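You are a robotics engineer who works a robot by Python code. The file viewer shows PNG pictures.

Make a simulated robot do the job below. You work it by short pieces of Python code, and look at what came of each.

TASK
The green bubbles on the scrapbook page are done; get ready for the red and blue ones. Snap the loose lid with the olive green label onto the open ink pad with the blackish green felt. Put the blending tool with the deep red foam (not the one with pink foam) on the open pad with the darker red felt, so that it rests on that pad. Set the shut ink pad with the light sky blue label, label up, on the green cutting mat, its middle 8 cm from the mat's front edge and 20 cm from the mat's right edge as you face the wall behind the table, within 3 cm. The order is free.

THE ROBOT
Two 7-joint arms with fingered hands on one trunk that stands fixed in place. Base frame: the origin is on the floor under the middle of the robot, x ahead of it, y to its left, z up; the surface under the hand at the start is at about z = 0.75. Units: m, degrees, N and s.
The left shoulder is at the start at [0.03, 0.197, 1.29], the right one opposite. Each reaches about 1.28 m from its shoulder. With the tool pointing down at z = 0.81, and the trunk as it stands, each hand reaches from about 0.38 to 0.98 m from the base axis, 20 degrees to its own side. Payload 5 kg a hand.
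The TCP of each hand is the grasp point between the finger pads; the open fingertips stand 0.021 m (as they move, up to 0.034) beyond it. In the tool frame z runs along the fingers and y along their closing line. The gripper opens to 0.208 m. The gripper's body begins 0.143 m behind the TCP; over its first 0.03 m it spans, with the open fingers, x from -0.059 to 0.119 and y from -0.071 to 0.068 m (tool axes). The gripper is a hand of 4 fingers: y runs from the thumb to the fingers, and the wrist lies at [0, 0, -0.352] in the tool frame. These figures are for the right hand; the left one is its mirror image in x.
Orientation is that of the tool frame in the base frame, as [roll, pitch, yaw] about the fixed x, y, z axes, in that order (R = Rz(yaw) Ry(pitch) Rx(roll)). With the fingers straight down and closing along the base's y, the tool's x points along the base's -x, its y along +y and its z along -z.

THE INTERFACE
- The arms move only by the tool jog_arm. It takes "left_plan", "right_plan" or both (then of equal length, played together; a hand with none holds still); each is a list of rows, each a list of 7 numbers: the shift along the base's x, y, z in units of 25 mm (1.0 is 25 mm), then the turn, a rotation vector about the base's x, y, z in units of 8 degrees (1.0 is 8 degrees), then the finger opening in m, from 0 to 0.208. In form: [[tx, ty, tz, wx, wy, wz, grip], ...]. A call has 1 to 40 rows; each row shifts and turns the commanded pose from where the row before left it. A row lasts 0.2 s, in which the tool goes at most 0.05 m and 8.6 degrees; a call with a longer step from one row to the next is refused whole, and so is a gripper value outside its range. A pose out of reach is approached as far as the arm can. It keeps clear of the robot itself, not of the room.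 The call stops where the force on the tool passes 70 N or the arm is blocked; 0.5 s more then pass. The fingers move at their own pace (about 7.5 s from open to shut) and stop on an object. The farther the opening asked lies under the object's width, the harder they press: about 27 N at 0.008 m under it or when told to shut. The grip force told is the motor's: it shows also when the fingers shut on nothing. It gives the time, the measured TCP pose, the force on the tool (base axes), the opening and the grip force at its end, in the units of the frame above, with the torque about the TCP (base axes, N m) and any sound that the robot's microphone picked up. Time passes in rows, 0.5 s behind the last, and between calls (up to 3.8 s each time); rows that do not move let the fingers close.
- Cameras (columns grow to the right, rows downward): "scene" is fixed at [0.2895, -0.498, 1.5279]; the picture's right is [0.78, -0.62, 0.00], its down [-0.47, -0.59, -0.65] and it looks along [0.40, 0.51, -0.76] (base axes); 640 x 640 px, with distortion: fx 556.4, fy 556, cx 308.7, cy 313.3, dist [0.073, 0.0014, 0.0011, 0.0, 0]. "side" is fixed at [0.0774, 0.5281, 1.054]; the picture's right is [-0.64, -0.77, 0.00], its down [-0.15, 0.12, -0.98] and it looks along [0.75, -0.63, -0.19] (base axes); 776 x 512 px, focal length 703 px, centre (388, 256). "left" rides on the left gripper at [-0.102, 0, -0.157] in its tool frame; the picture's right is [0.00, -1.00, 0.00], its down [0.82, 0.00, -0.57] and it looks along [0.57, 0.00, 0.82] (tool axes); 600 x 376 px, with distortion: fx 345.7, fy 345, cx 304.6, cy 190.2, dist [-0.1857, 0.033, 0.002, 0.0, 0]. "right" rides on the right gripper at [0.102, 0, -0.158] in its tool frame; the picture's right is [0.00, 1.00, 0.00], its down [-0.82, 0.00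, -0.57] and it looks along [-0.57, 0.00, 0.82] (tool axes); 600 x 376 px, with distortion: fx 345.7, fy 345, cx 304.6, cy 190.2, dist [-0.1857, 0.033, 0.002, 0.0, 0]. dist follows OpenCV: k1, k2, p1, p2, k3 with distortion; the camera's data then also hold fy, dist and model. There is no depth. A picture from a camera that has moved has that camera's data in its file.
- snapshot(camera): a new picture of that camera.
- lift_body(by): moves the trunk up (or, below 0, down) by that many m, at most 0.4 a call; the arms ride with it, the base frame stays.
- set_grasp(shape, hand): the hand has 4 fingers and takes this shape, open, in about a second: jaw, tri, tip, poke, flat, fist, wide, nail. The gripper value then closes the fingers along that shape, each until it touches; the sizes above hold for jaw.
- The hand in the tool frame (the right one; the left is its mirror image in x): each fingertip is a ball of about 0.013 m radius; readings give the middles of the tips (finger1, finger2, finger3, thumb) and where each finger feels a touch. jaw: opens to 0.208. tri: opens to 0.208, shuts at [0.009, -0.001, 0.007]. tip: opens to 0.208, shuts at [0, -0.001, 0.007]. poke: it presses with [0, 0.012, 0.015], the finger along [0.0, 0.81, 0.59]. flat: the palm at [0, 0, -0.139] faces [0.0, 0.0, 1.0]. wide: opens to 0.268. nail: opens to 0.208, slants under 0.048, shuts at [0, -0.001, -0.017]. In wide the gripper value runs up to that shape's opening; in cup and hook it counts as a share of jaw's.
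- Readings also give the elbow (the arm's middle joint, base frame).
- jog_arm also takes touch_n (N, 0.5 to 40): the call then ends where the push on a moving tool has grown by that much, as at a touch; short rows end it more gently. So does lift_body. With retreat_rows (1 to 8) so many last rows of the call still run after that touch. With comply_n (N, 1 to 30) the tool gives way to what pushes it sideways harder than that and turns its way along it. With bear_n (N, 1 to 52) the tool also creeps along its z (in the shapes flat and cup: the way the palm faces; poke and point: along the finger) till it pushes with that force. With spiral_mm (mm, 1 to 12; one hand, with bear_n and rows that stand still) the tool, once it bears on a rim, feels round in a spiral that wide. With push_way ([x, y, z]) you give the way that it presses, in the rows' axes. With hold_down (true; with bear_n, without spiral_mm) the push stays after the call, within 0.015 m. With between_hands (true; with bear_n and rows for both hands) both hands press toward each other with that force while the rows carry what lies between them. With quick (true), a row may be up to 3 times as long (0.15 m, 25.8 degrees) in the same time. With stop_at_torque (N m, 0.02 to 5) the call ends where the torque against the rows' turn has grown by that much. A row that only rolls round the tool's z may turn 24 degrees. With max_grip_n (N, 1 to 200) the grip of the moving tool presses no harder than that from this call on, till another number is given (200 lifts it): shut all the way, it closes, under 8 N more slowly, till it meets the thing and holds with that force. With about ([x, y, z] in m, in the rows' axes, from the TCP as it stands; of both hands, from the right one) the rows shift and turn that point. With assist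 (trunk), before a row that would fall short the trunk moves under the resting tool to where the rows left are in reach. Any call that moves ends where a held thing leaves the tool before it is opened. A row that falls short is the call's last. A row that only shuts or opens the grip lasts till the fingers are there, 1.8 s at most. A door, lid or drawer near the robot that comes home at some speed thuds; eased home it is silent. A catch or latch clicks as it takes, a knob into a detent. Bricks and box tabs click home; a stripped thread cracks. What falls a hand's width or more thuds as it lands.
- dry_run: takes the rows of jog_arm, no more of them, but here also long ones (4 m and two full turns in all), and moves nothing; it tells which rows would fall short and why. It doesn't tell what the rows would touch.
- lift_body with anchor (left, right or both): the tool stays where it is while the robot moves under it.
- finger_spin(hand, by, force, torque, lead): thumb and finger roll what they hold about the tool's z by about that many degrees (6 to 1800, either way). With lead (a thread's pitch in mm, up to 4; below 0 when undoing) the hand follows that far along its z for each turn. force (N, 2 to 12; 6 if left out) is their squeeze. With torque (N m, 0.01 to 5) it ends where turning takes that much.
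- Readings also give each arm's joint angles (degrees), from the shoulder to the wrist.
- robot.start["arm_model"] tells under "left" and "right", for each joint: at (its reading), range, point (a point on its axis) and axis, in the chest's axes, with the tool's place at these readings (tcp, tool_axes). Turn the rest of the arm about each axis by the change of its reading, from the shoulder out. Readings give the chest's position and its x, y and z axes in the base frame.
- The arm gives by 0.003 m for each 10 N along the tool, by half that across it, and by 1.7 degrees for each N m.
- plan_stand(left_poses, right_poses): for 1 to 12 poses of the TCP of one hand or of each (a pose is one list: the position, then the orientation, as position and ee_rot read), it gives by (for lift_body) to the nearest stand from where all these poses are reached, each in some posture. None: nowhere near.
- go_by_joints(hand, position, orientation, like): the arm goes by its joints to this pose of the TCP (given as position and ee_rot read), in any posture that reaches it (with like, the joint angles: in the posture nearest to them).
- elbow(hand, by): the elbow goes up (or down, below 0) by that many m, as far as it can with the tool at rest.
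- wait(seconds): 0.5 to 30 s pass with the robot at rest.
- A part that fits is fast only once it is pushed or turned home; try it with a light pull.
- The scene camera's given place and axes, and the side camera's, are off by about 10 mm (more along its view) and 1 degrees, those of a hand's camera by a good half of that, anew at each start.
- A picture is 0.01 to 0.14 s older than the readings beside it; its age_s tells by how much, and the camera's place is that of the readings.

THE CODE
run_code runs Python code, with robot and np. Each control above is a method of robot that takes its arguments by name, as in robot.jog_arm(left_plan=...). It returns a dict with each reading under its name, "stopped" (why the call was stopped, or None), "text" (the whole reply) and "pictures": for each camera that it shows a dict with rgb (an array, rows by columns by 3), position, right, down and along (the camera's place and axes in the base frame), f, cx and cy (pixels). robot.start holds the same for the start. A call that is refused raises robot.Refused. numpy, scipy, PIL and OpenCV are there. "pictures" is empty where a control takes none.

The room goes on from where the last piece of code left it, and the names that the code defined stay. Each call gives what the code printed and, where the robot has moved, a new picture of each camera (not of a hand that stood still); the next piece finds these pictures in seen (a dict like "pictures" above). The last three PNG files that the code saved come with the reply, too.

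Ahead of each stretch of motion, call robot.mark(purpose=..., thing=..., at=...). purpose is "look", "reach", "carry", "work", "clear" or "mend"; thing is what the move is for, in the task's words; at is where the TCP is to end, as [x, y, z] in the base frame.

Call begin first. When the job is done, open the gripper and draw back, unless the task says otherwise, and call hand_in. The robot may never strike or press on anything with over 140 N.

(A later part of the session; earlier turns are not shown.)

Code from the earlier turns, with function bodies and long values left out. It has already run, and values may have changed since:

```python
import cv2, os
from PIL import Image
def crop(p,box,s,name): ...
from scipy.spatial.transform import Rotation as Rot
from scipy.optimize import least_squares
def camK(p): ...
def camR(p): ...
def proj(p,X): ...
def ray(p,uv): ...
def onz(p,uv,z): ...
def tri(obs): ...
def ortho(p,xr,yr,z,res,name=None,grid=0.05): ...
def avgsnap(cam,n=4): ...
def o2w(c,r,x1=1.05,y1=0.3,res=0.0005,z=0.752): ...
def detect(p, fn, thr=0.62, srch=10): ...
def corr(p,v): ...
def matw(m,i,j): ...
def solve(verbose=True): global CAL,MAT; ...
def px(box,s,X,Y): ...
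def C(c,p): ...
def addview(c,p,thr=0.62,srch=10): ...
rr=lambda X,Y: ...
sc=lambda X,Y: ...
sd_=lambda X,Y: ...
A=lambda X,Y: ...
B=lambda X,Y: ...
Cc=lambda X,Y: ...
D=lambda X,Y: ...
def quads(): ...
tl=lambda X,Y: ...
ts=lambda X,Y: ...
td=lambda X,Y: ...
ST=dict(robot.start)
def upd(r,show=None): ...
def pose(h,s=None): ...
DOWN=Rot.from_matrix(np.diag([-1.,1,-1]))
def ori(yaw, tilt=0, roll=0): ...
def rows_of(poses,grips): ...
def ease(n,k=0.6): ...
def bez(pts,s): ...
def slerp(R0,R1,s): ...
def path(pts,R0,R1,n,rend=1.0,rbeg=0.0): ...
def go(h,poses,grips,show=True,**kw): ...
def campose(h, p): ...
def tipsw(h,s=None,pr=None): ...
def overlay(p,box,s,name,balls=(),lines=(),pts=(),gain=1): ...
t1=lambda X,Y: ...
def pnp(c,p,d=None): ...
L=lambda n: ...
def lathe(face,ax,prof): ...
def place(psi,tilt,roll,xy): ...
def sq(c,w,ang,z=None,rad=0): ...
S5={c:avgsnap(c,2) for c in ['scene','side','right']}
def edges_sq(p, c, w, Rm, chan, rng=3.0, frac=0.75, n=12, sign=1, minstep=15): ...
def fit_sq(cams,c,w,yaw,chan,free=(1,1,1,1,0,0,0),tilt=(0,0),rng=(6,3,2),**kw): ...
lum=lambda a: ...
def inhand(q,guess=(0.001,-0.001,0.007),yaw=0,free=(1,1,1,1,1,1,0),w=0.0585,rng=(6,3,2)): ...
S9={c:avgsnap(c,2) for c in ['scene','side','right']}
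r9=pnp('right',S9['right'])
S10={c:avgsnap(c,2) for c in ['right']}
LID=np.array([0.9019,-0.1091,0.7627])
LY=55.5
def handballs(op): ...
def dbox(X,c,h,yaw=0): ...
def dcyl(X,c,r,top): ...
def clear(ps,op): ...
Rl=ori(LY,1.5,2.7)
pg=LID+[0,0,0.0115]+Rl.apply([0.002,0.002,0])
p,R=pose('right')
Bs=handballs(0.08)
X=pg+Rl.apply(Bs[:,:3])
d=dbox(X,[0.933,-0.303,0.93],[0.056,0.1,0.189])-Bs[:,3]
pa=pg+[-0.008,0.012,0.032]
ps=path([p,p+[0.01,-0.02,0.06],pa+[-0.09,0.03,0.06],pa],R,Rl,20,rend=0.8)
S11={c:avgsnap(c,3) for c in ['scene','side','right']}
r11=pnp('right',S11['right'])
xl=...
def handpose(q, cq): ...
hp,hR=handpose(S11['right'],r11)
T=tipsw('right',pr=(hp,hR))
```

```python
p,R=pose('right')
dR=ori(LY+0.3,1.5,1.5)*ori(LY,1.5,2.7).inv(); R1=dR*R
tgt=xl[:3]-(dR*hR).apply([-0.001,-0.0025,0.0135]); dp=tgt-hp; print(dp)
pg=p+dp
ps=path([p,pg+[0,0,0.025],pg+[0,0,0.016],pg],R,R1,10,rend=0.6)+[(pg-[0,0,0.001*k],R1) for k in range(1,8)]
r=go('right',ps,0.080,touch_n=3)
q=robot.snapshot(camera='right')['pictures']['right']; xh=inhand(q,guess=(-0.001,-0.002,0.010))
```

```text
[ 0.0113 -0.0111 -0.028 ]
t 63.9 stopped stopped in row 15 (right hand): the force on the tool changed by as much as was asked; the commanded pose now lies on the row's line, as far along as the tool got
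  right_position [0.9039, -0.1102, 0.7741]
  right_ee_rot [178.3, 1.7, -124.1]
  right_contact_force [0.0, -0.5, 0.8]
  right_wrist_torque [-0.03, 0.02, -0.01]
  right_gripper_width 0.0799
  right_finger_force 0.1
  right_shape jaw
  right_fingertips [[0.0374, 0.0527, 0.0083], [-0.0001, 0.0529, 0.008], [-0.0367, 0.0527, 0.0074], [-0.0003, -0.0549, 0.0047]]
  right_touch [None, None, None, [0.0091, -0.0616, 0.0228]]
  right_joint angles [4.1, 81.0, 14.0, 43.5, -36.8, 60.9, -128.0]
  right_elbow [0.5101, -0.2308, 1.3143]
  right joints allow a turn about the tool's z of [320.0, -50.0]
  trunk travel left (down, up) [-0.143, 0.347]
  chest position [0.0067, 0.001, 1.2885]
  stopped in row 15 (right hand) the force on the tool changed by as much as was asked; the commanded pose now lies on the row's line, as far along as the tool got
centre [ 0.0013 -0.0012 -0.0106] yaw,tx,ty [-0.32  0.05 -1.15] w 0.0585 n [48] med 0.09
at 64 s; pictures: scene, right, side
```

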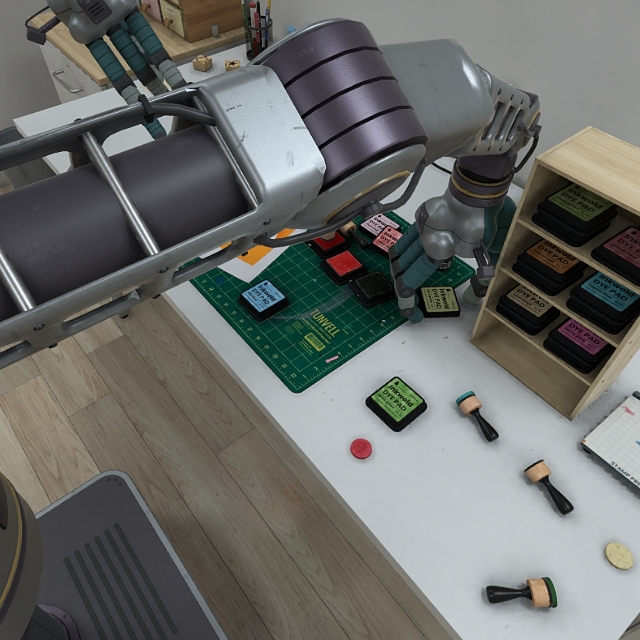

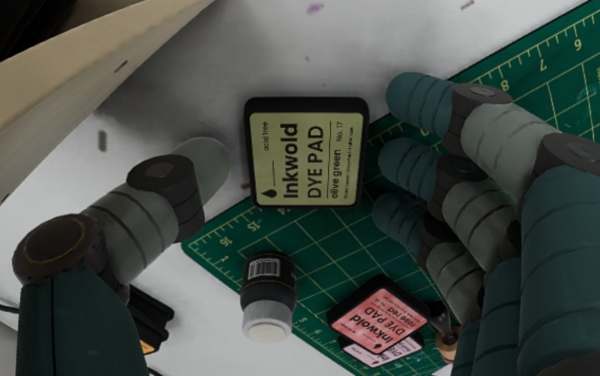

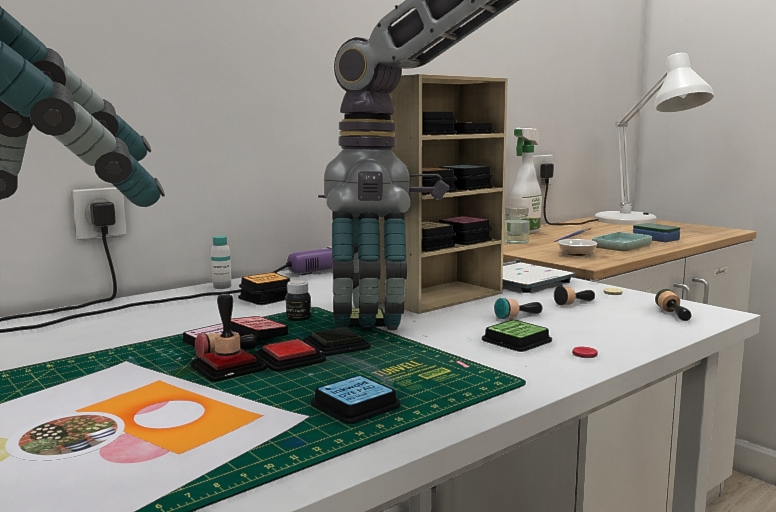

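```python
r=upd(robot.jog_arm(right_plan=[[0,0,0,0,0,0,0.054]]*6,max_grip_n=8,bear_n=3),'right'); print(r['text'][:400])
q=robot.snapshot(camera='right')['pictures']['right']; xh=inhand(q,guess=(-0.001,-0.002,0.010))
```

```text
t 66.2 stopped None
  right_position [0.9033, -0.1081, 0.775]
  right_ee_rot [178.2, 1.7, -124.1]
  right_contact_force [-0.5, -1.3, 3.2]
  right_mean force [-0.33, -0.75, 3.0]
  right_wrist_torque [0.01, 0.03, 0.0]
  right_gripper_width 0.0615
  right_finger_force 8.2
  right_shape jaw
  right_fingertips [[0.0369, 0.0408, 0.008], [0.0008, 0.0449, 0.0082], [-0.0371, 0.0432, 0.0079], [0.0004, -0.0445, 0.0055]]
  right_touch [[0.0299, 0.033, 0.0132], [0.0021, 0.0374, 0.0153], [-0.0334, 0.0334, 0.0115], [-0.0005, -0.0315, 0.0101]]
  right_joint angles [4.1, 81.2, 14.1, 43.1, -36.7, 61.2, -128.2]
  right_elbow [0.5089, -0.2313, 1.3143]
  right joints allow a turn about the tool's z of [320.0, -50.0]
  trunk travel left (down, up) [-0.143, 0.347]
  chest position [0.0065, 0.001, 1.2886]
time: 66.2
left_position: [0.7035, 0.4705, 1.0001]
left_ee_rot: [179.7, -25.0, -15.0]
left_contact_force: [0.3, 0.5, -0.4]
left_mean force: [-0.31, 0.11, 0.25]
left_wrist_torque: [0.0, -0.01, 0.0]
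left_gripper_width: 0.0552
left_finger_force: 0.1
left_shape: tip
left_fingertips: [[-0.0365, 0.164, -0.0199], [0.0005, 0.0404, 0.0077], [0.0372, 0.1649, -0.0193], [-0.0001, -0.0431, 0.0053]]
left_joint 
centre [ 0.0007 -0.0011 -0.0102] yaw,tx,ty [-1.6  -0.35 -0.79] w 0.0585 n [48] med 0.1
at 66 s; pictures: scene, right, side
```

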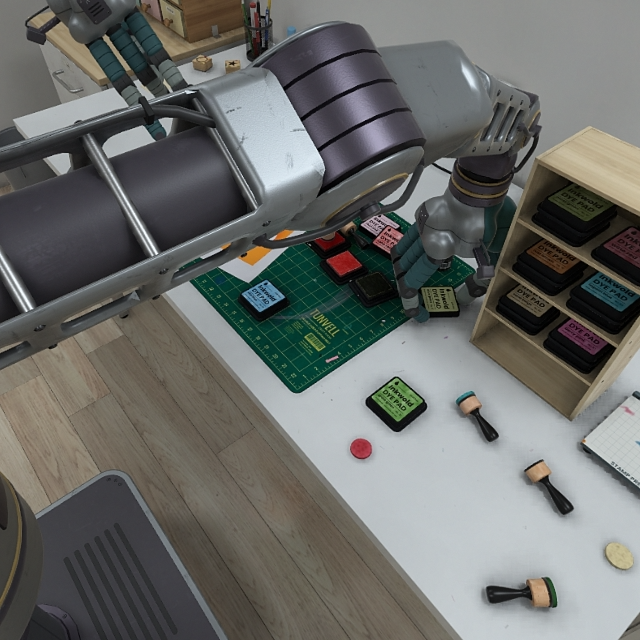

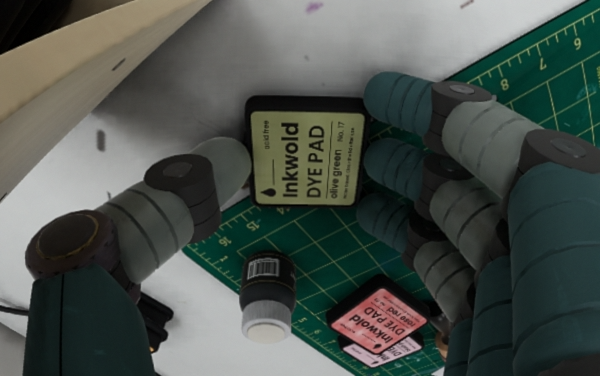

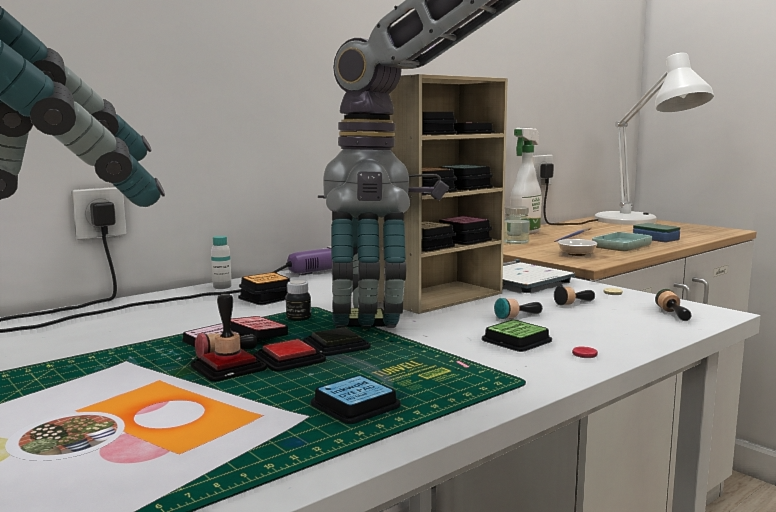

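```python
robot.mark(purpose='carry',thing='loose lid with the olive green label',at=[0.832,-0.009,0.782])
r=upd(robot.jog_arm(right_plan=[[0,0,d/25,0,0,0,0.054] for d in (0.8,1.2,1.5,2,2.5)]),'right')
q=robot.snapshot(camera='right')['pictures']['right']; xh=inhand(q,guess=(-0.001,-0.002,0.011),rng=(9,3,2))
```

```text
t 67.8 stopped None
  right_position [0.9039, -0.1091, 0.7805]
  right_ee_rot [178.3, 1.7, -124.1]
  right_contact_force [-0.4, -0.3, -0.7]
  right_wrist_torque [-0.01, -0.02, 0.02]
  right_gripper_width 0.0613
  right_finger_force 7.5
  right_shape jaw
  right_fingertips [[0.0369, 0.0408, 0.008], [0.0008, 0.0449, 0.0082], [-0.0371, 0.0432, 0.0079], [0.0004, -0.0445, 0.0055]]
  right_touch [[0.0305, 0.0329, 0.0126], [0.0004, 0.034, 0.0127], [-0.0335, 0.0339, 0.0119], [-0.0001, -0.032, 0.0101]]
  right_joint angles [4.1, 80.4, 14.1, 44.0, -36.7, 61.2, -128.0]
  right_elbow [0.5077, -0.2309, 1.3209]
  right joints allow a turn about the tool's z of [320.0, -50.0]
  trunk travel left (down, up) [-0.143, 0.347]
  chest position [0.0067, 0.0011, 1.2885]
centre [ 0.0008 -0.001  -0.0106] yaw,tx,ty [-1.62 -0.2  -0.83] w 0.0585 n [48] med 0.09
at 68 s; pictures: scene, right, side
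```

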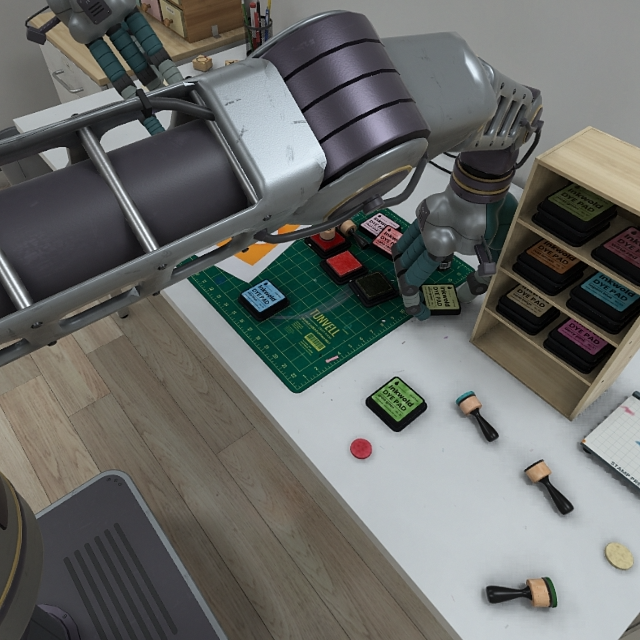

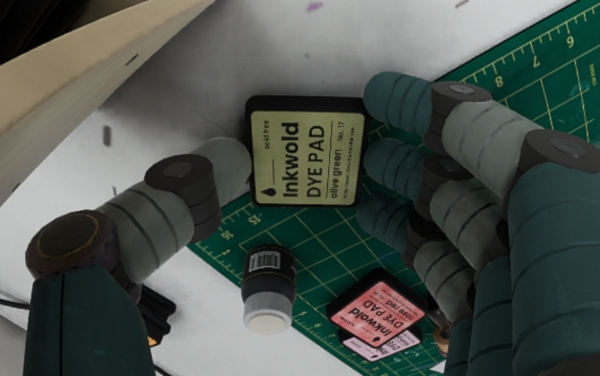

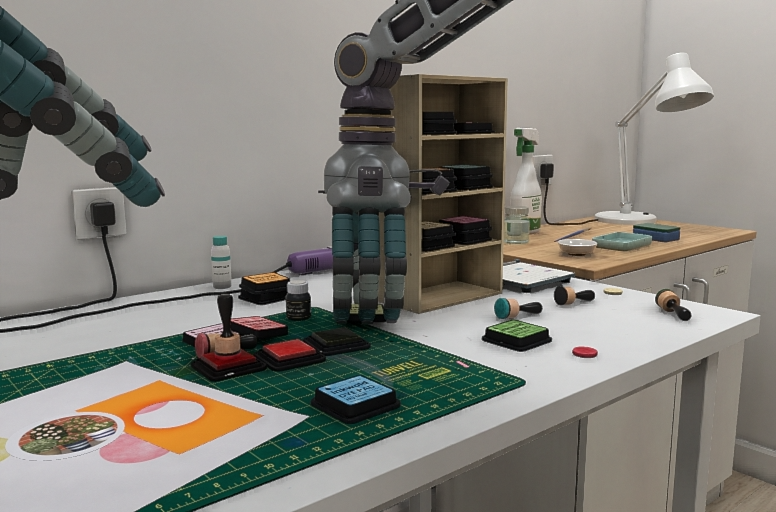

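```python
q=robot.snapshot(camera='right')['pictures']['right']; xh=inhand(q,guess=(-0.001,-0.002,0.011))
r10=pnp('right',S10['right']); s9=C('scene',S9['scene']); d5=C('side',S5['side'])
GP=np.array([0.8314,-0.009,0.7665]); GY=-11.3
def padlines(c,yaw): return [sq(c,0.052,yaw),sq(c,0.0745,yaw,z=MAT[3],rad=0.008),sq(c,0.0745,yaw,z=MAT[3]+0.0045,rad=0.008)]
ims=[]
for cam in (r9,r10,s9,d5):
    row=[]
    for z,w,rad in((0.7666,0.052,0),(MAT[3]+0.002,0.0745,0.008)):
        im=ortho(cam,(0.78,0.885),(-0.06,0.045),z,0.0002); im=(255*(im/255.)**0.55).astype(np.uint8)
        l=sq(GP,w,GY,rad=rad); uv=np.c_[(0.045-l[:,1])/0.0002,(0.885-l[:,0])/0.0002]
        cv2.polylines(im,[(uv*16).astype(np.int32)],False,(255,0,255),1,cv2.LINE_AA,4); row.append(im)
    ims.append(np.vstack(row))
Image.fromarray(np.hstack(ims[:2])).save('a.png'); Image.fromarray(np.hstack(ims[2:])).save('b.png')
```

```text
centre [ 0.0008 -0.001  -0.0106] yaw,tx,ty [-1.63 -0.18 -0.79] w 0.0585 n [48] med 0.11
pnp [-0.0024 -0.0012  0.0003  0.0003 -0.0074 -0.0005] 65 0.22345724302648798
at 68 s; pictures: a.png, b.png
```

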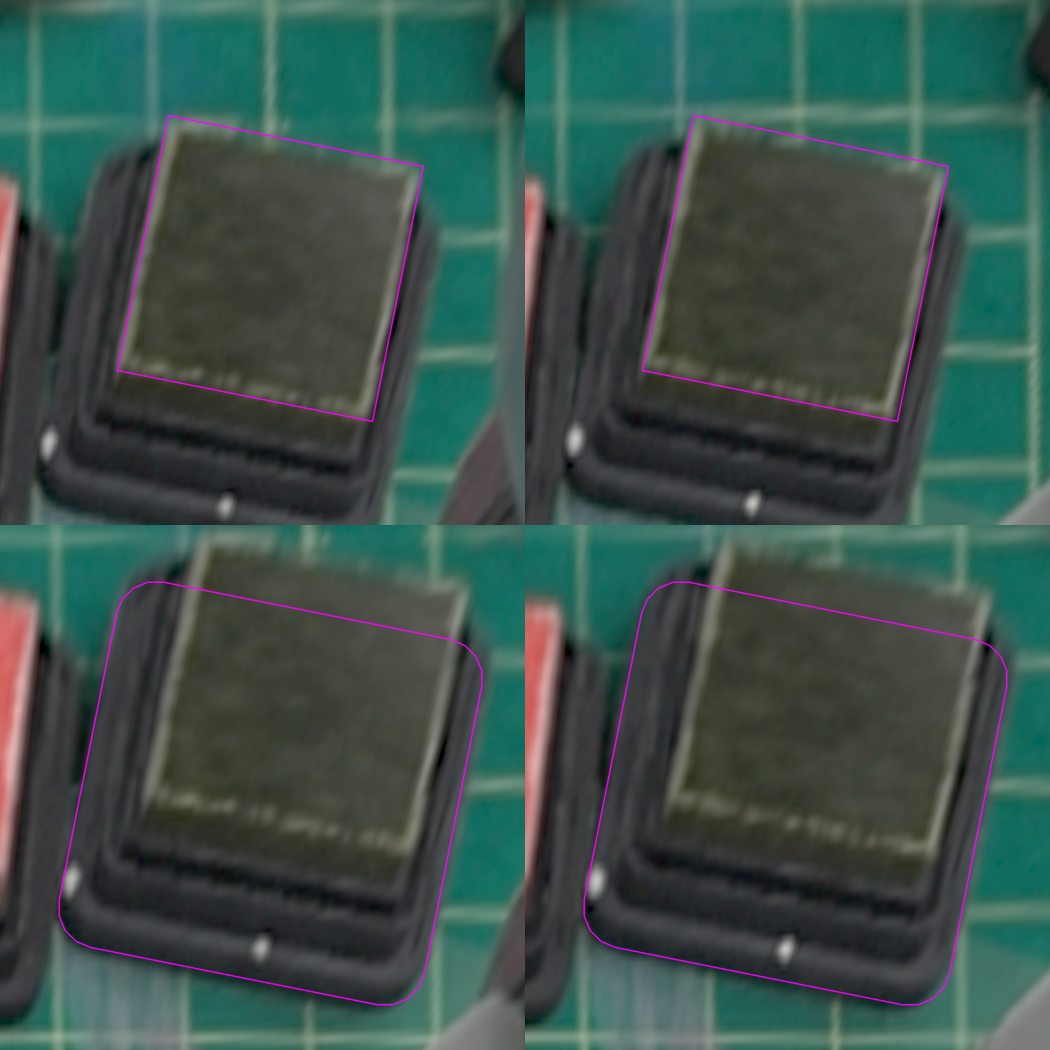

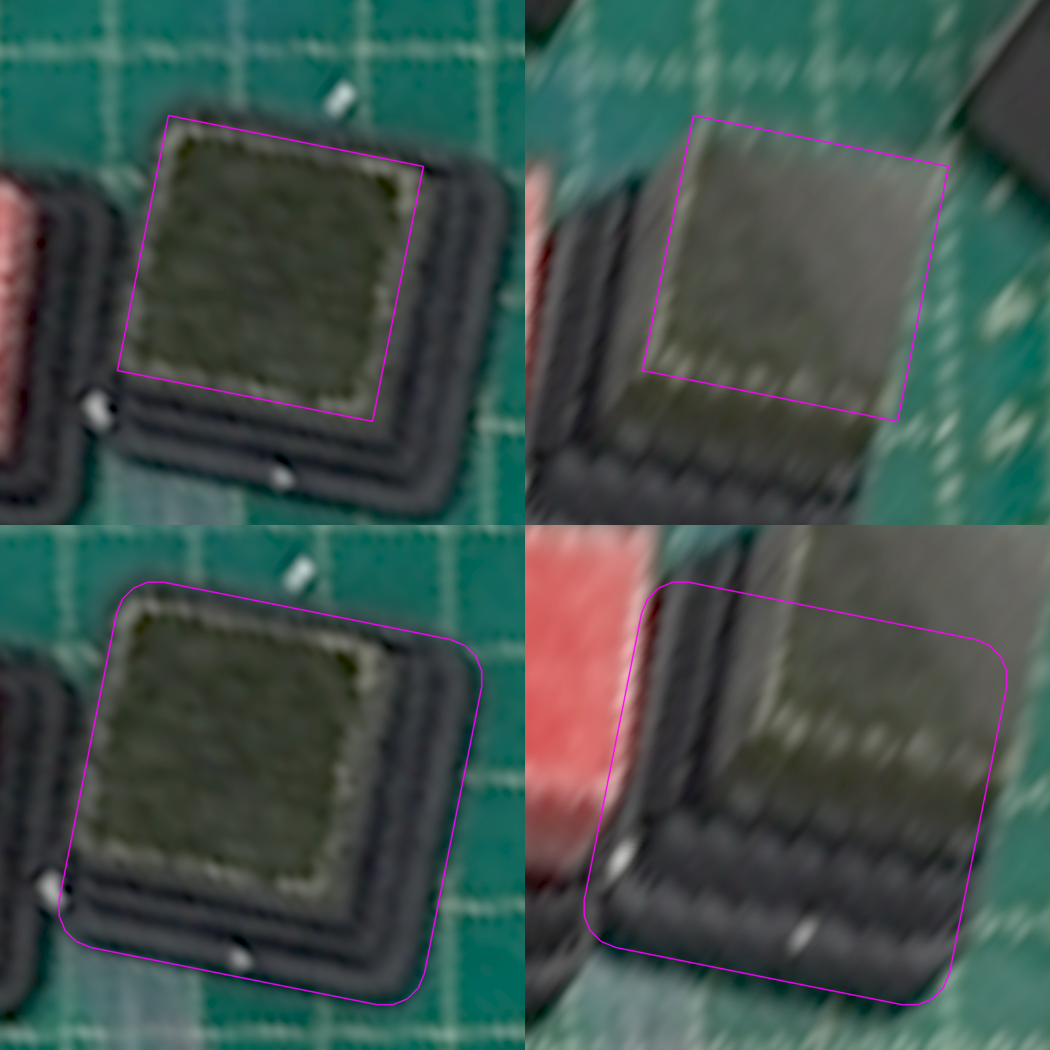

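```python
GP=np.array([0.8316,-0.0087,0.7667])
def lidnow(guess=(-0.001,-0.001,0.0106),n=2):
    q=avgsnap('right',n); addview('right',q); cq=pnp('right',q); xh=inhand(q,guess=guess,yaw=-1.6); hp,hR=handpose(q,cq); Rt=hR*DOWN.inv()
    Lp=hp+Rt.apply(xh[:3]); LR=Rt*Rot.from_euler('zxy',xh[3:6]); print('hand',hp,'lid',Lp,LR.as_euler('zxy',degrees=True))
    return q,cq,hp,hR,Lp,LR
q,cq,hp,hR,Lp,LR=lidnow()
dR=Rot.from_euler('z',GY+90,degrees=True)*LR.inv()
tgt=np.array([GP[0],GP[1],0.7845])+dR.apply(hp-Lp)
p,R=pose('right'); pa=p+tgt-hp; R1=dR*R
ps=path([p,p+[-0.001,0.003,0.035],pa+[0.01,-0.015,0.03],pa],R,R1,18,rbeg=0.25,rend=0.92)
print(clear(ps,0.062),pa,R1.as_euler('xyz',degrees=True))
r=go('right',ps,0.054)
if not r['stopped']: q,cq,hp,hR,Lp,LR=lidnow()
```

```text
pnp [ 0.0008 -0.0003 -0.0006 -0.0004 -0.0044 -0.0013] 22 0.14087324606923043
centre [ 0.0008 -0.001  -0.0106] yaw,tx,ty [-1.66 -0.35 -0.78] w 0.0585 n [48] med 0.1
hand [ 0.9    -0.1093  0.7798] lid [ 0.9012 -0.1087  0.7693] [54.2998  2.8319 -0.1707]
{'shelf': 0.0041, 'bottle': 0.0335, 'tool': 0.0896, 'greenflange': 0.0173, 'greenfelt': 0.0116, 'lred': 0.0102, 'blue': 0.0873} [ 0.8344 -0.009   0.7958] [179.7461  -0.7409 -99.6919]
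t 71.8 stopped None
  right_position [0.833, -0.0093, 0.7965]
  right_ee_rot [179.8, -0.8, -100.1]
  right_contact_force [0.2, -0.1, -0.2]
  right_wrist_torque [-0.04, -0.01, 0.02]
  right_gripper_width 0.0613
  right_finger_force 7.8
  right_shape jaw
  right_fingertips [[0.0369, 0.0408, 0.008], [0.0008, 0.0449, 0.0082], [-0.0371, 0.0432, 0.0079], [0.0004, -0.0445, 0.0055]]
  right_touch [[0.0301, 0.0323, 0.0132], [0.0003, 0.0345, 0.0115], [-0.0327, 0.0348, 0.0119], [0.0003, -0.0323, 0.0098]]
  right_joint angles [-2.3, 74.5, 14.2, 62.2, -43.3, 55.3, -134.4]
  right_elbow [0.504, -0.1995, 1.3806]
  right joints allow a turn about the tool's z of [350.0, -40.0]
  trunk travel left (down, up) [-0.143, 0.347]
  chest position [0.0066, 0.0015, 1.2885]
pnp [ 0.0041 -0.0003 -0.0002 -0.0002 -0.0028 -0.0004] 6 0.11860933659339401
centre [ 0.0008 -0.001  -0.0107] yaw,tx,ty [-1.65 -0.26 -0.81] w 0.0585 n [48] med 0.09
hand [ 0.829  -0.0095  0.7956] lid [ 0.8301 -0.009   0.7849] [78.2277 -0.1893 -0.1388]
at 72 s; pictures: scene, right, side
```

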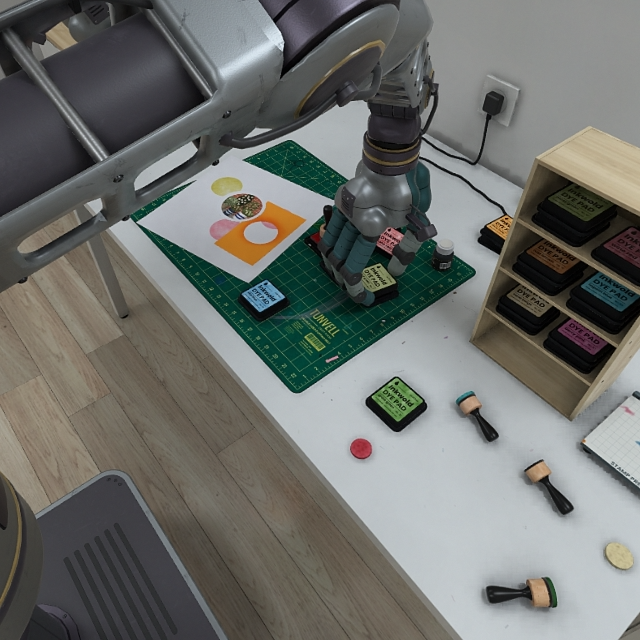

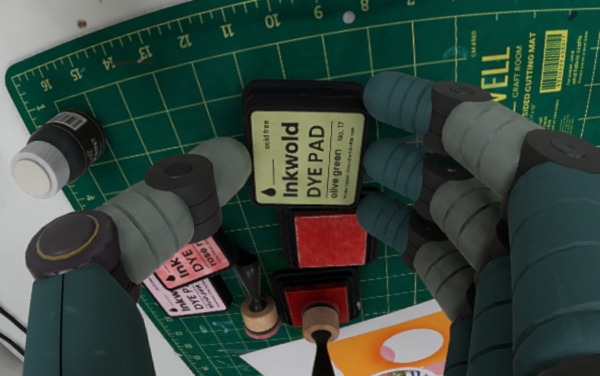

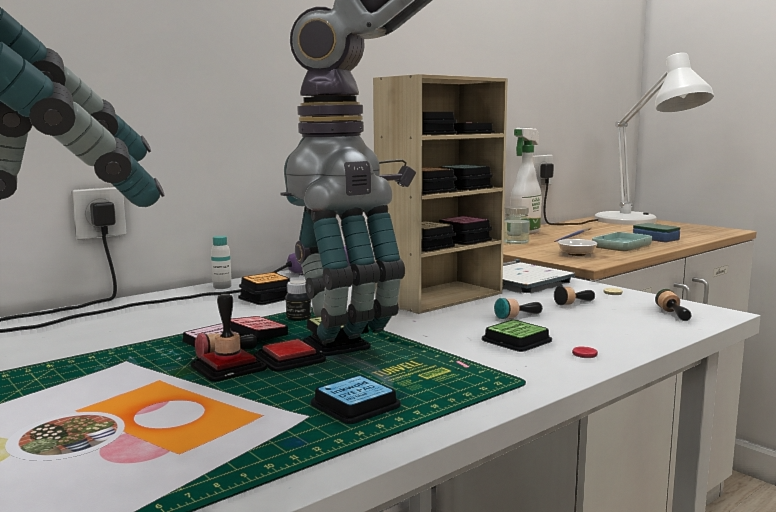

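```python
def locate(q):
    cq=corr(C('right',q),np.array([0.003,-0.0003,0,0,-0.004,-0.0005]))
    for it in range(2):
        d=detect(cq,lambda i,j:matw(MAT,i,j),0.55,10)
        s=least_squares(lambda x:np.r_[(proj(corr(cq,x),matw(MAT,d[:,0],d[:,1]))-d[:,2:4]).ravel()/0.2,x/0.004],np.zeros(6),x_scale=0.01,loss='soft_l1'); cq=corr(cq,s.x)
    print('loc',len(d),np.median(np.abs(s.fun[:-6])).round(2)*0.2); return cq
def lidnow(guess=(-0.001,-0.001,0.0106),n=2,yaw=-1.6):
    q=avgsnap('right',n); cq=locate(q); xh=inhand(q,guess=guess,yaw=yaw); hp,hR=handpose(q,cq); Rt=hR*DOWN.inv()
    Lp=hp+Rt.apply(xh[:3]); LR=Rt*Rot.from_euler('zxy',xh[3:6]); print('hand',hp,'lid',Lp,LR.as_euler('zxy',degrees=True))
    return q,cq,hp,hR,Lp,LR
q,cq,hp,hR,Lp,LR=lidnow()
PL=[sq(GP,0.0745,GY,z=MAT[3],rad=0.008),sq(GP,0.063,GY,z=MAT[3]+0.009,rad=0.005)]
overlay(cq,(225,65,385,135),7,'a.png',gain=2.2); a=np.array(Image.open('a.png'))
overlay(cq,(225,65,385,135),7,'a.png',lines=PL+[sq(Lp,0.0585,LR),sq(Lp-[0,0,0.012],0.0675,LR,rad=0.006)],gain=2.2); Image.fromarray(np.vstack([a,np.array(Image.open('a.png'))])).save('a.png')
sn=C('scene',avgsnap('scene',2)); dn=C('side',avgsnap('side',2))
overlay(sn,(340,250,420,320),12,'b.png',lines=PL[:1]+[sq(Lp,0.0585,LR)],gain=1.8)
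overlay(dn,(280,300,400,370),9,'c.png',lines=PL[:1]+[sq(Lp,0.0585,LR)],gain=1.8)
```

```text
loc 35 0.08600000000000001
centre [ 0.0008 -0.001  -0.0106] yaw,tx,ty [-1.59 -0.19 -0.81] w 0.0585 n [48] med 0.1
hand [ 0.829  -0.0094  0.7952] lid [ 0.8301 -0.0089  0.7845] [78.3841 -0.1247  0.1084]
at 72 s; pictures: a.png, b.png, c.png
```

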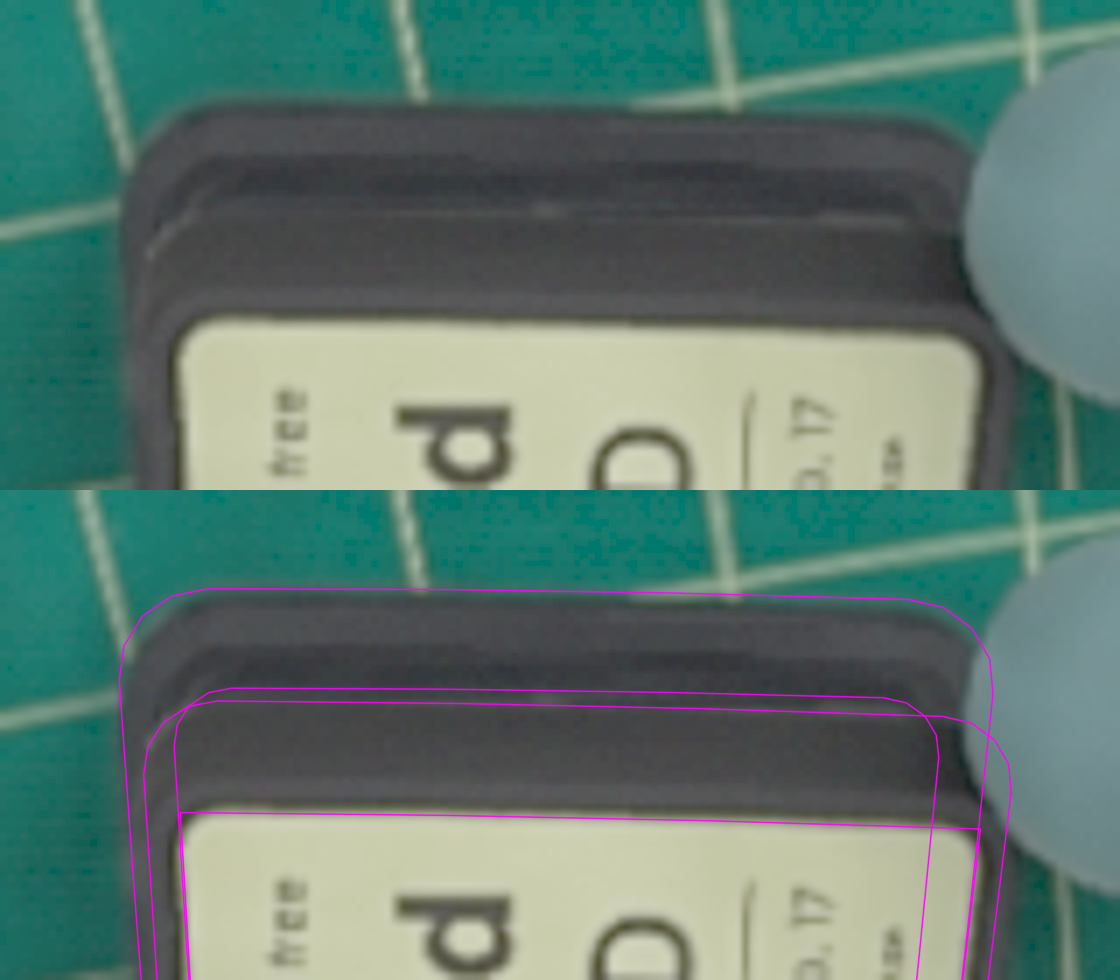

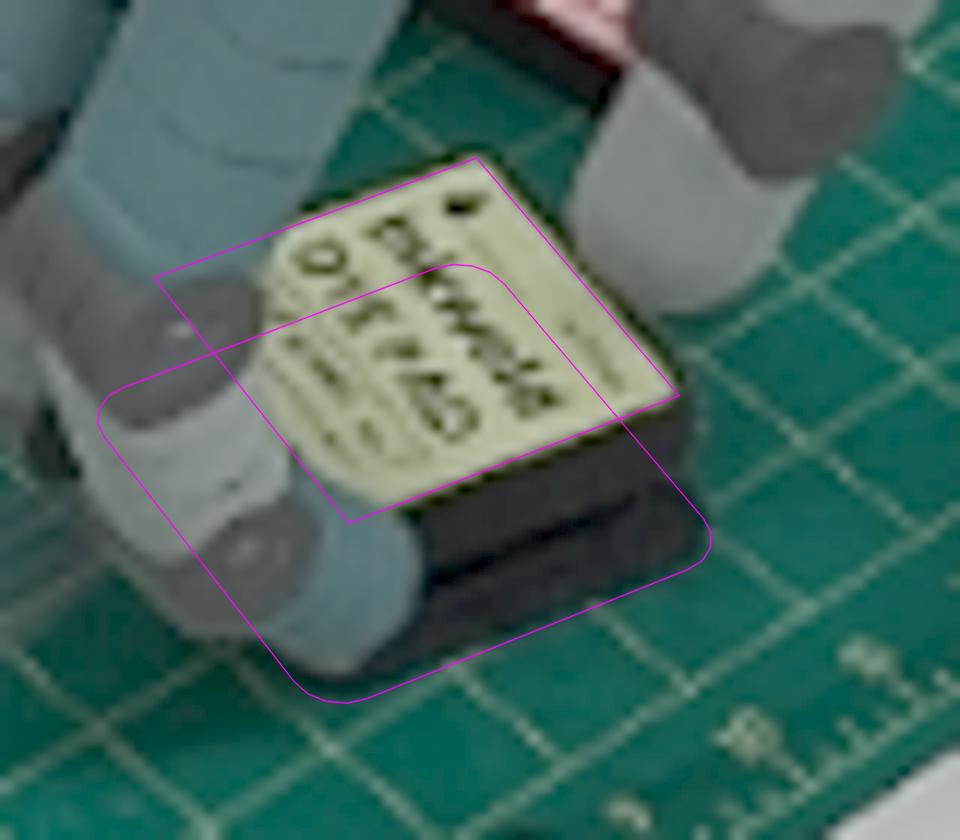

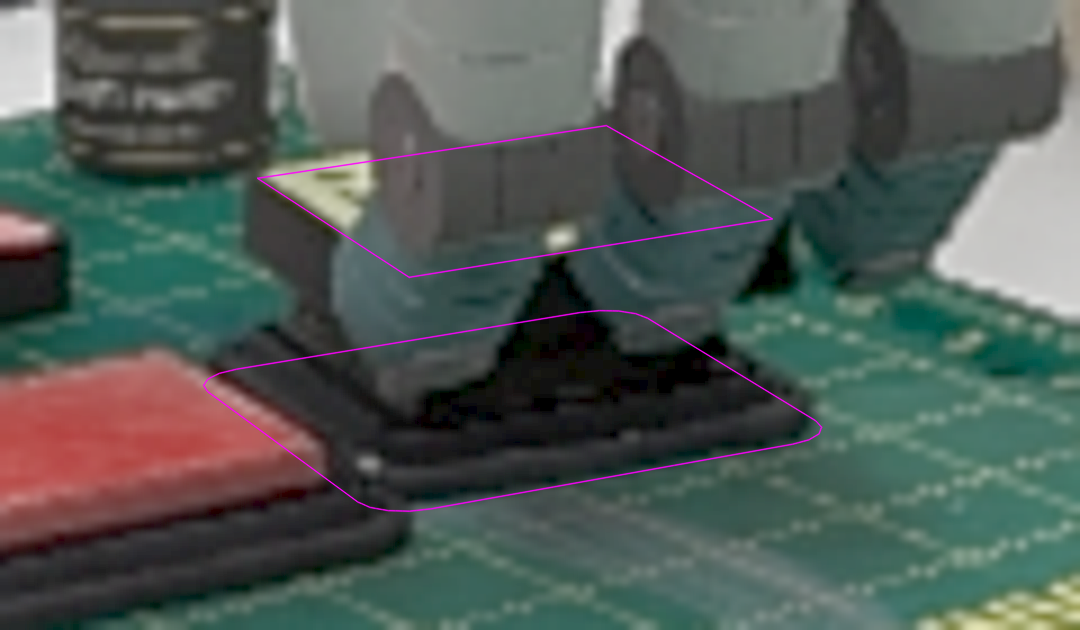

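```python
p,R=pose('right'); dR=Rot.from_euler('z',0.3,degrees=True); d=np.array([GP[0]-Lp[0],GP[1]+0.0002-Lp[1],-0.009])
r=go('right',path([p,p+d*[1,1,0.4],p+d],R,dR*R,6),0.054,touch_n=3)
q,cq,hp,hR,Lp,LR=lidnow()
```

```text
t 73.3 stopped None
  right_position [0.8344, -0.0087, 0.7882]
  right_ee_rot [179.7, -1.0, -99.7]
  right_contact_force [0.4, -0.6, -0.1]
  right_wrist_torque [0.03, -0.03, -0.01]
  right_gripper_width 0.0613
  right_finger_force 7.7
  right_shape jaw
  right_fingertips [[0.0376, 0.0399, 0.0073], [0.0008, 0.0449, 0.0082], [-0.0374, 0.0441, 0.0075], [0.0004, -0.0445, 0.0055]]
  right_touch [[0.0304, 0.0334, 0.0129], [0.0001, 0.0336, 0.0128], [-0.034, 0.0337, 0.0121], [0.0001, -0.031, 0.0107]]
  right_joint angles [-2.2, 75.5, 14.1, 61.3, -43.5, 55.2, -135.0]
  right_elbow [0.5021, -0.1975, 1.3751]
  right joints allow a turn about the tool's z of [350.0, -40.0]
  trunk travel left (down, up) [-0.143, 0.347]
  chest position [0.0066, 0.0015, 1.2885]
loc 32 0.10200000000000001
centre [ 0.0008 -0.0012 -0.0106] yaw,tx,ty [-1.72 -0.22 -1.41] w 0.0585 n [48] med 0.11
hand [ 0.8301 -0.0085  0.7858] lid [ 0.8314 -0.008   0.7751] [78.7304  0.4432  0.1386]
at 73 s; pictures: scene, right, side
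```

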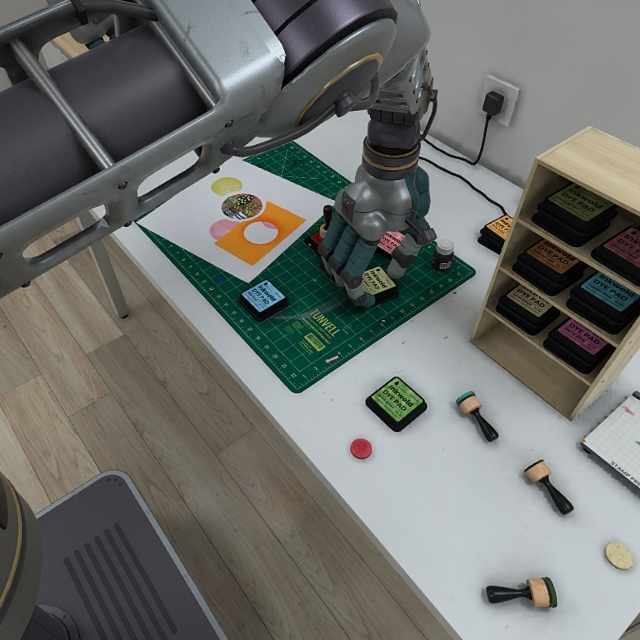

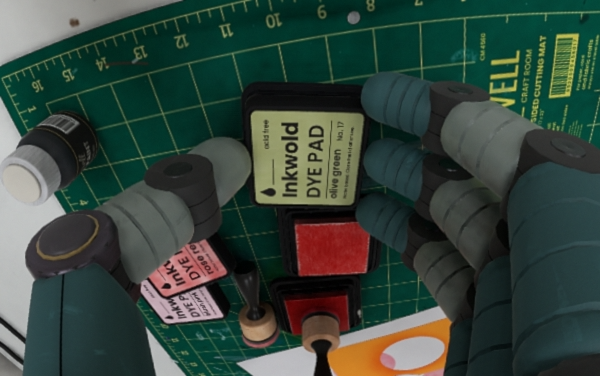

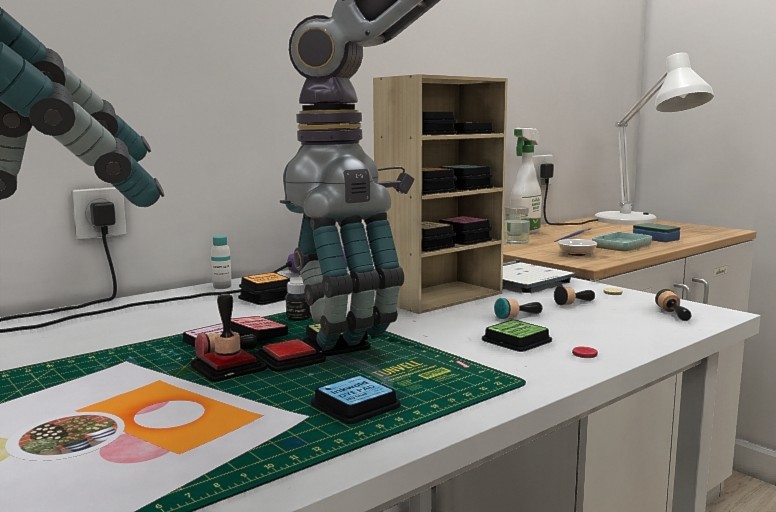

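```python
rw=[[0.0001/0.025,-0.0003/0.025,-0.001/0.025,0,0,0,0.054]]*2+[[0,0,-0.001/0.025,0,0,0,0.054]]*7
r=upd(robot.jog_arm(right_plan=rw,touch_n=4),'right')
q,cq,hp,hR,Lp,LR=lidnow()
overlay(cq,(225,65,425,285),4.5,'a.png',gain=2.0)
overlay(C('side',avgsnap('side',2)),(270,305,400,375),9,'c.png',gain=2)
```

```text
t 75.1 stopped stopped in row 7 (right hand): the force on the tool changed by as much as was asked; the commanded pose now lies on the row's line, as far along as the tool got
  right_position [0.8357, -0.0088, 0.7841]
  right_ee_rot [179.7, -1.0, -99.7]
  right_contact_force [0.9, -1.5, 1.5]
  right_wrist_torque [0.0, 0.03, 0.0]
  right_gripper_width 0.0606
  right_finger_force 7.6
  right_shape jaw
  right_fingertips [[0.0376, 0.0399, 0.0073], [0.0008, 0.0449, 0.0082], [-0.0374, 0.0441, 0.0075], [0.0004, -0.0445, 0.0055]]
  right_touch [[0.0301, 0.0327, 0.0128], [-0.0002, 0.0341, 0.0116], [-0.033, 0.0329, 0.0121], [0.0001, -0.0324, 0.0102]]
  right_joint angles [-2.1, 75.9, 14.1, 60.8, -43.5, 55.2, -135.3]
  right_elbow [0.5011, -0.1993, 1.372]
  right joints allow a turn about the tool's z of [350.0, -40.0]
  trunk travel left (down, up) [-0.143, 0.347]
  chest position [0.0065, 0.0014, 1.2885]
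  stopped in row 7 (right hand) the force on the tool changed by as much as was asked; the commanded pose now lies on the row's line, as far along as the tool got
loc 33 0.10400000000000001
centre [ 0.0008 -0.0012 -0.0105] yaw,tx,ty [-1.76 -0.59 -1.1 ] w 0.0585 n [48] med 0.09
hand [ 0.8314 -0.0096  0.7828] lid [ 0.8326 -0.0092  0.7722] [78.6714  0.1255 -0.1764]
at 75 s; pictures: scene, right, side, a.png, c.png
```

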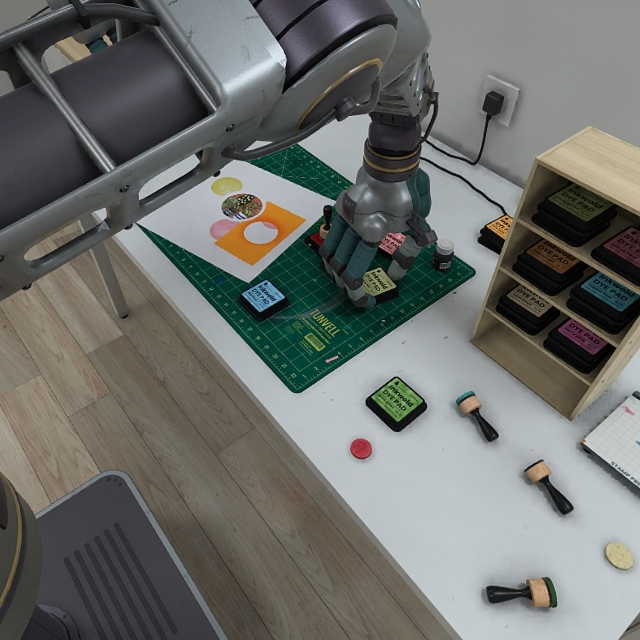

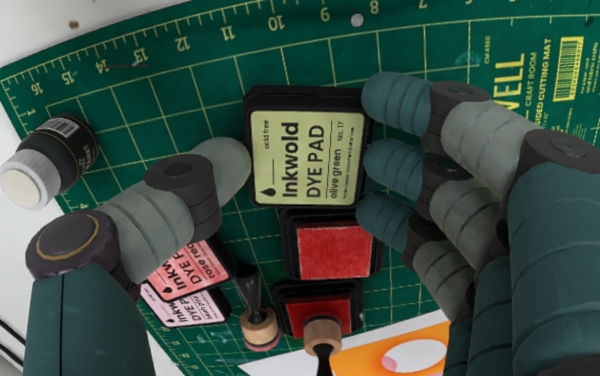

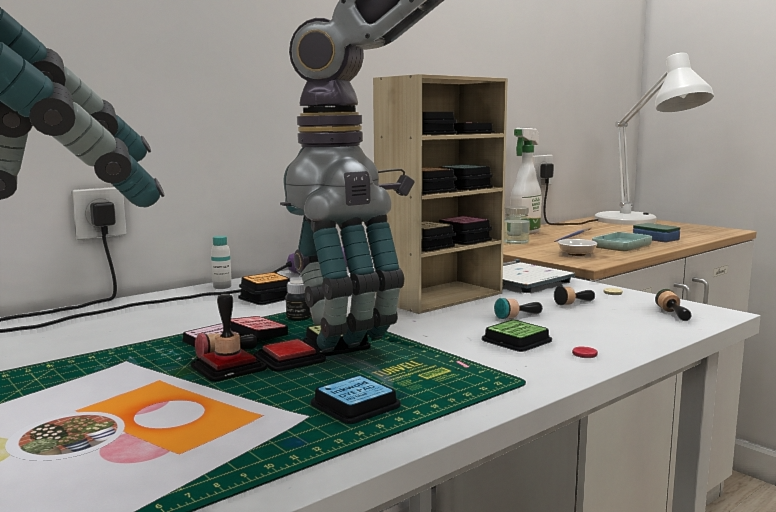

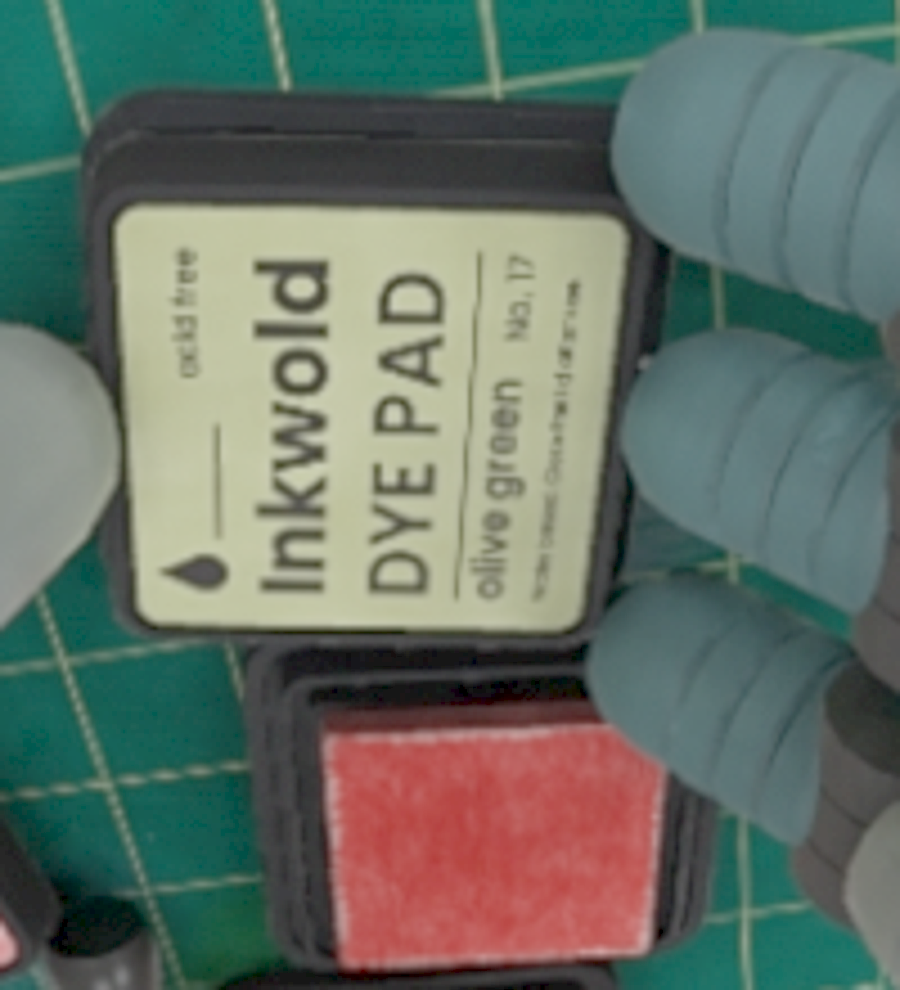

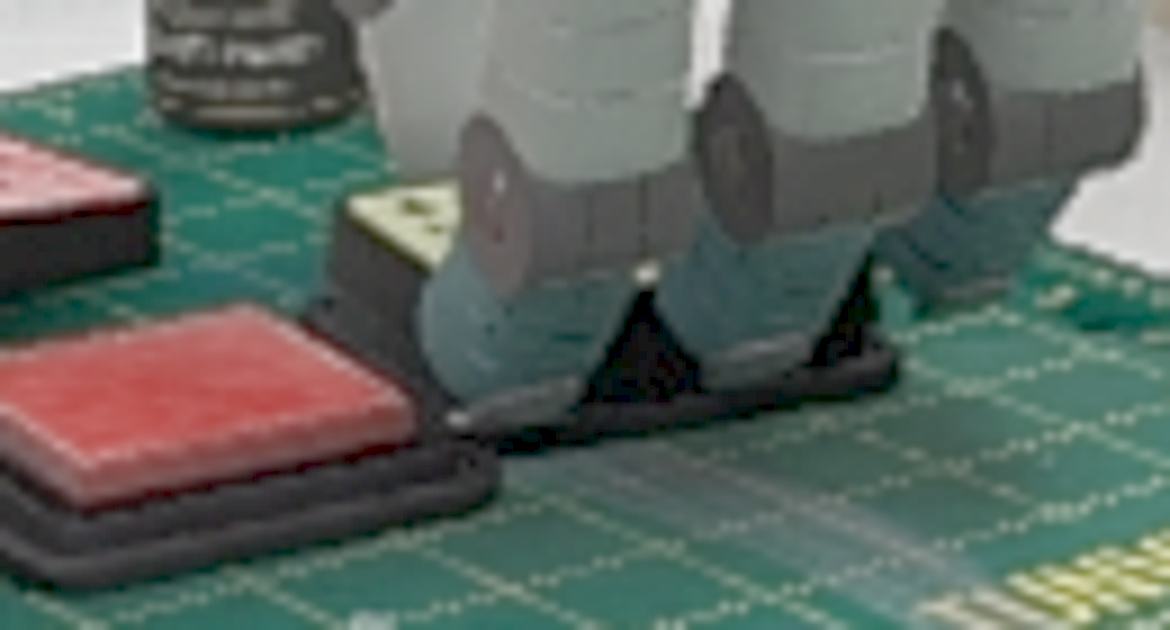

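```python
robot.mark(purpose='work',thing='loose lid with the olive green label',at=[0.835,-0.0085,0.780])
rw=[[-0.0004/0.025,0.00025/0.025,0.0002/0.025,0,0,0,0.054]]*2+[[-0.00005/0.025,0,-0.001/0.025,0,0,0,0.054]]*9
r=upd(robot.jog_arm(right_plan=rw,touch_n=18),'right'); print([l for l in r['text'].split('\n') if not l.startswith(('left','right'))])
q,cq,hp,hR,Lp,LR=lidnow()
```

```text
t 77.5 stopped None
  right_position [0.8334, -0.01, 0.7812]
  right_ee_rot [179.9, -0.7, -99.6]
  right_contact_force [-0.1, -0.8, 9.5]
  right_wrist_torque [0.14, 0.18, 0.0]
  right_gripper_width 0.0606
  right_finger_force 7.6
  right_shape jaw
  right_fingertips [[0.0376, 0.0399, 0.0073], [-0.0005, 0.0444, 0.0078], [-0.0374, 0.0441, 0.0075], [0.0004, -0.0445, 0.0055]]
  right_touch [[0.0297, 0.0332, 0.012], [0.0002, 0.0338, 0.0115], [-0.0395, 0.0381, 0.0181], [0.0003, -0.0316, 0.0099]]
  right_joint angles [-2.0, 76.0, 14.1, 60.9, -43.5, 54.9, -135.3]
  right_elbow [0.5036, -0.1981, 1.368]
  right joints allow a turn about the tool's z of [350.0, -40.0]
  trunk travel left (down, up) [-0.143, 0.347]
  chest position [0.0057, 0.0024, 1.287]
['time: 77.5', 'trunk travel left (down, up): [-0.143, 0.347]', 'chest position: [0.0057, 0.0024, 1.287]', 'chest axes: [[1.0, 0.0, -0.0044], [0.0, 1.0, -0.0009], [0.0044, 0.0009, 1.0]]']
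loc 34 0.10600000000000001
centre [ 0.0009 -0.0012 -0.0101] yaw,tx,ty [-1.82 -0.47 -1.09] w 0.0585 n [48] med 0.1
hand [ 0.8296 -0.0095  0.7796] lid [ 0.8308 -0.009   0.7695] [78.6296  0.2277 -0.0534]
at 78 s; pictures: scene, right, side
```

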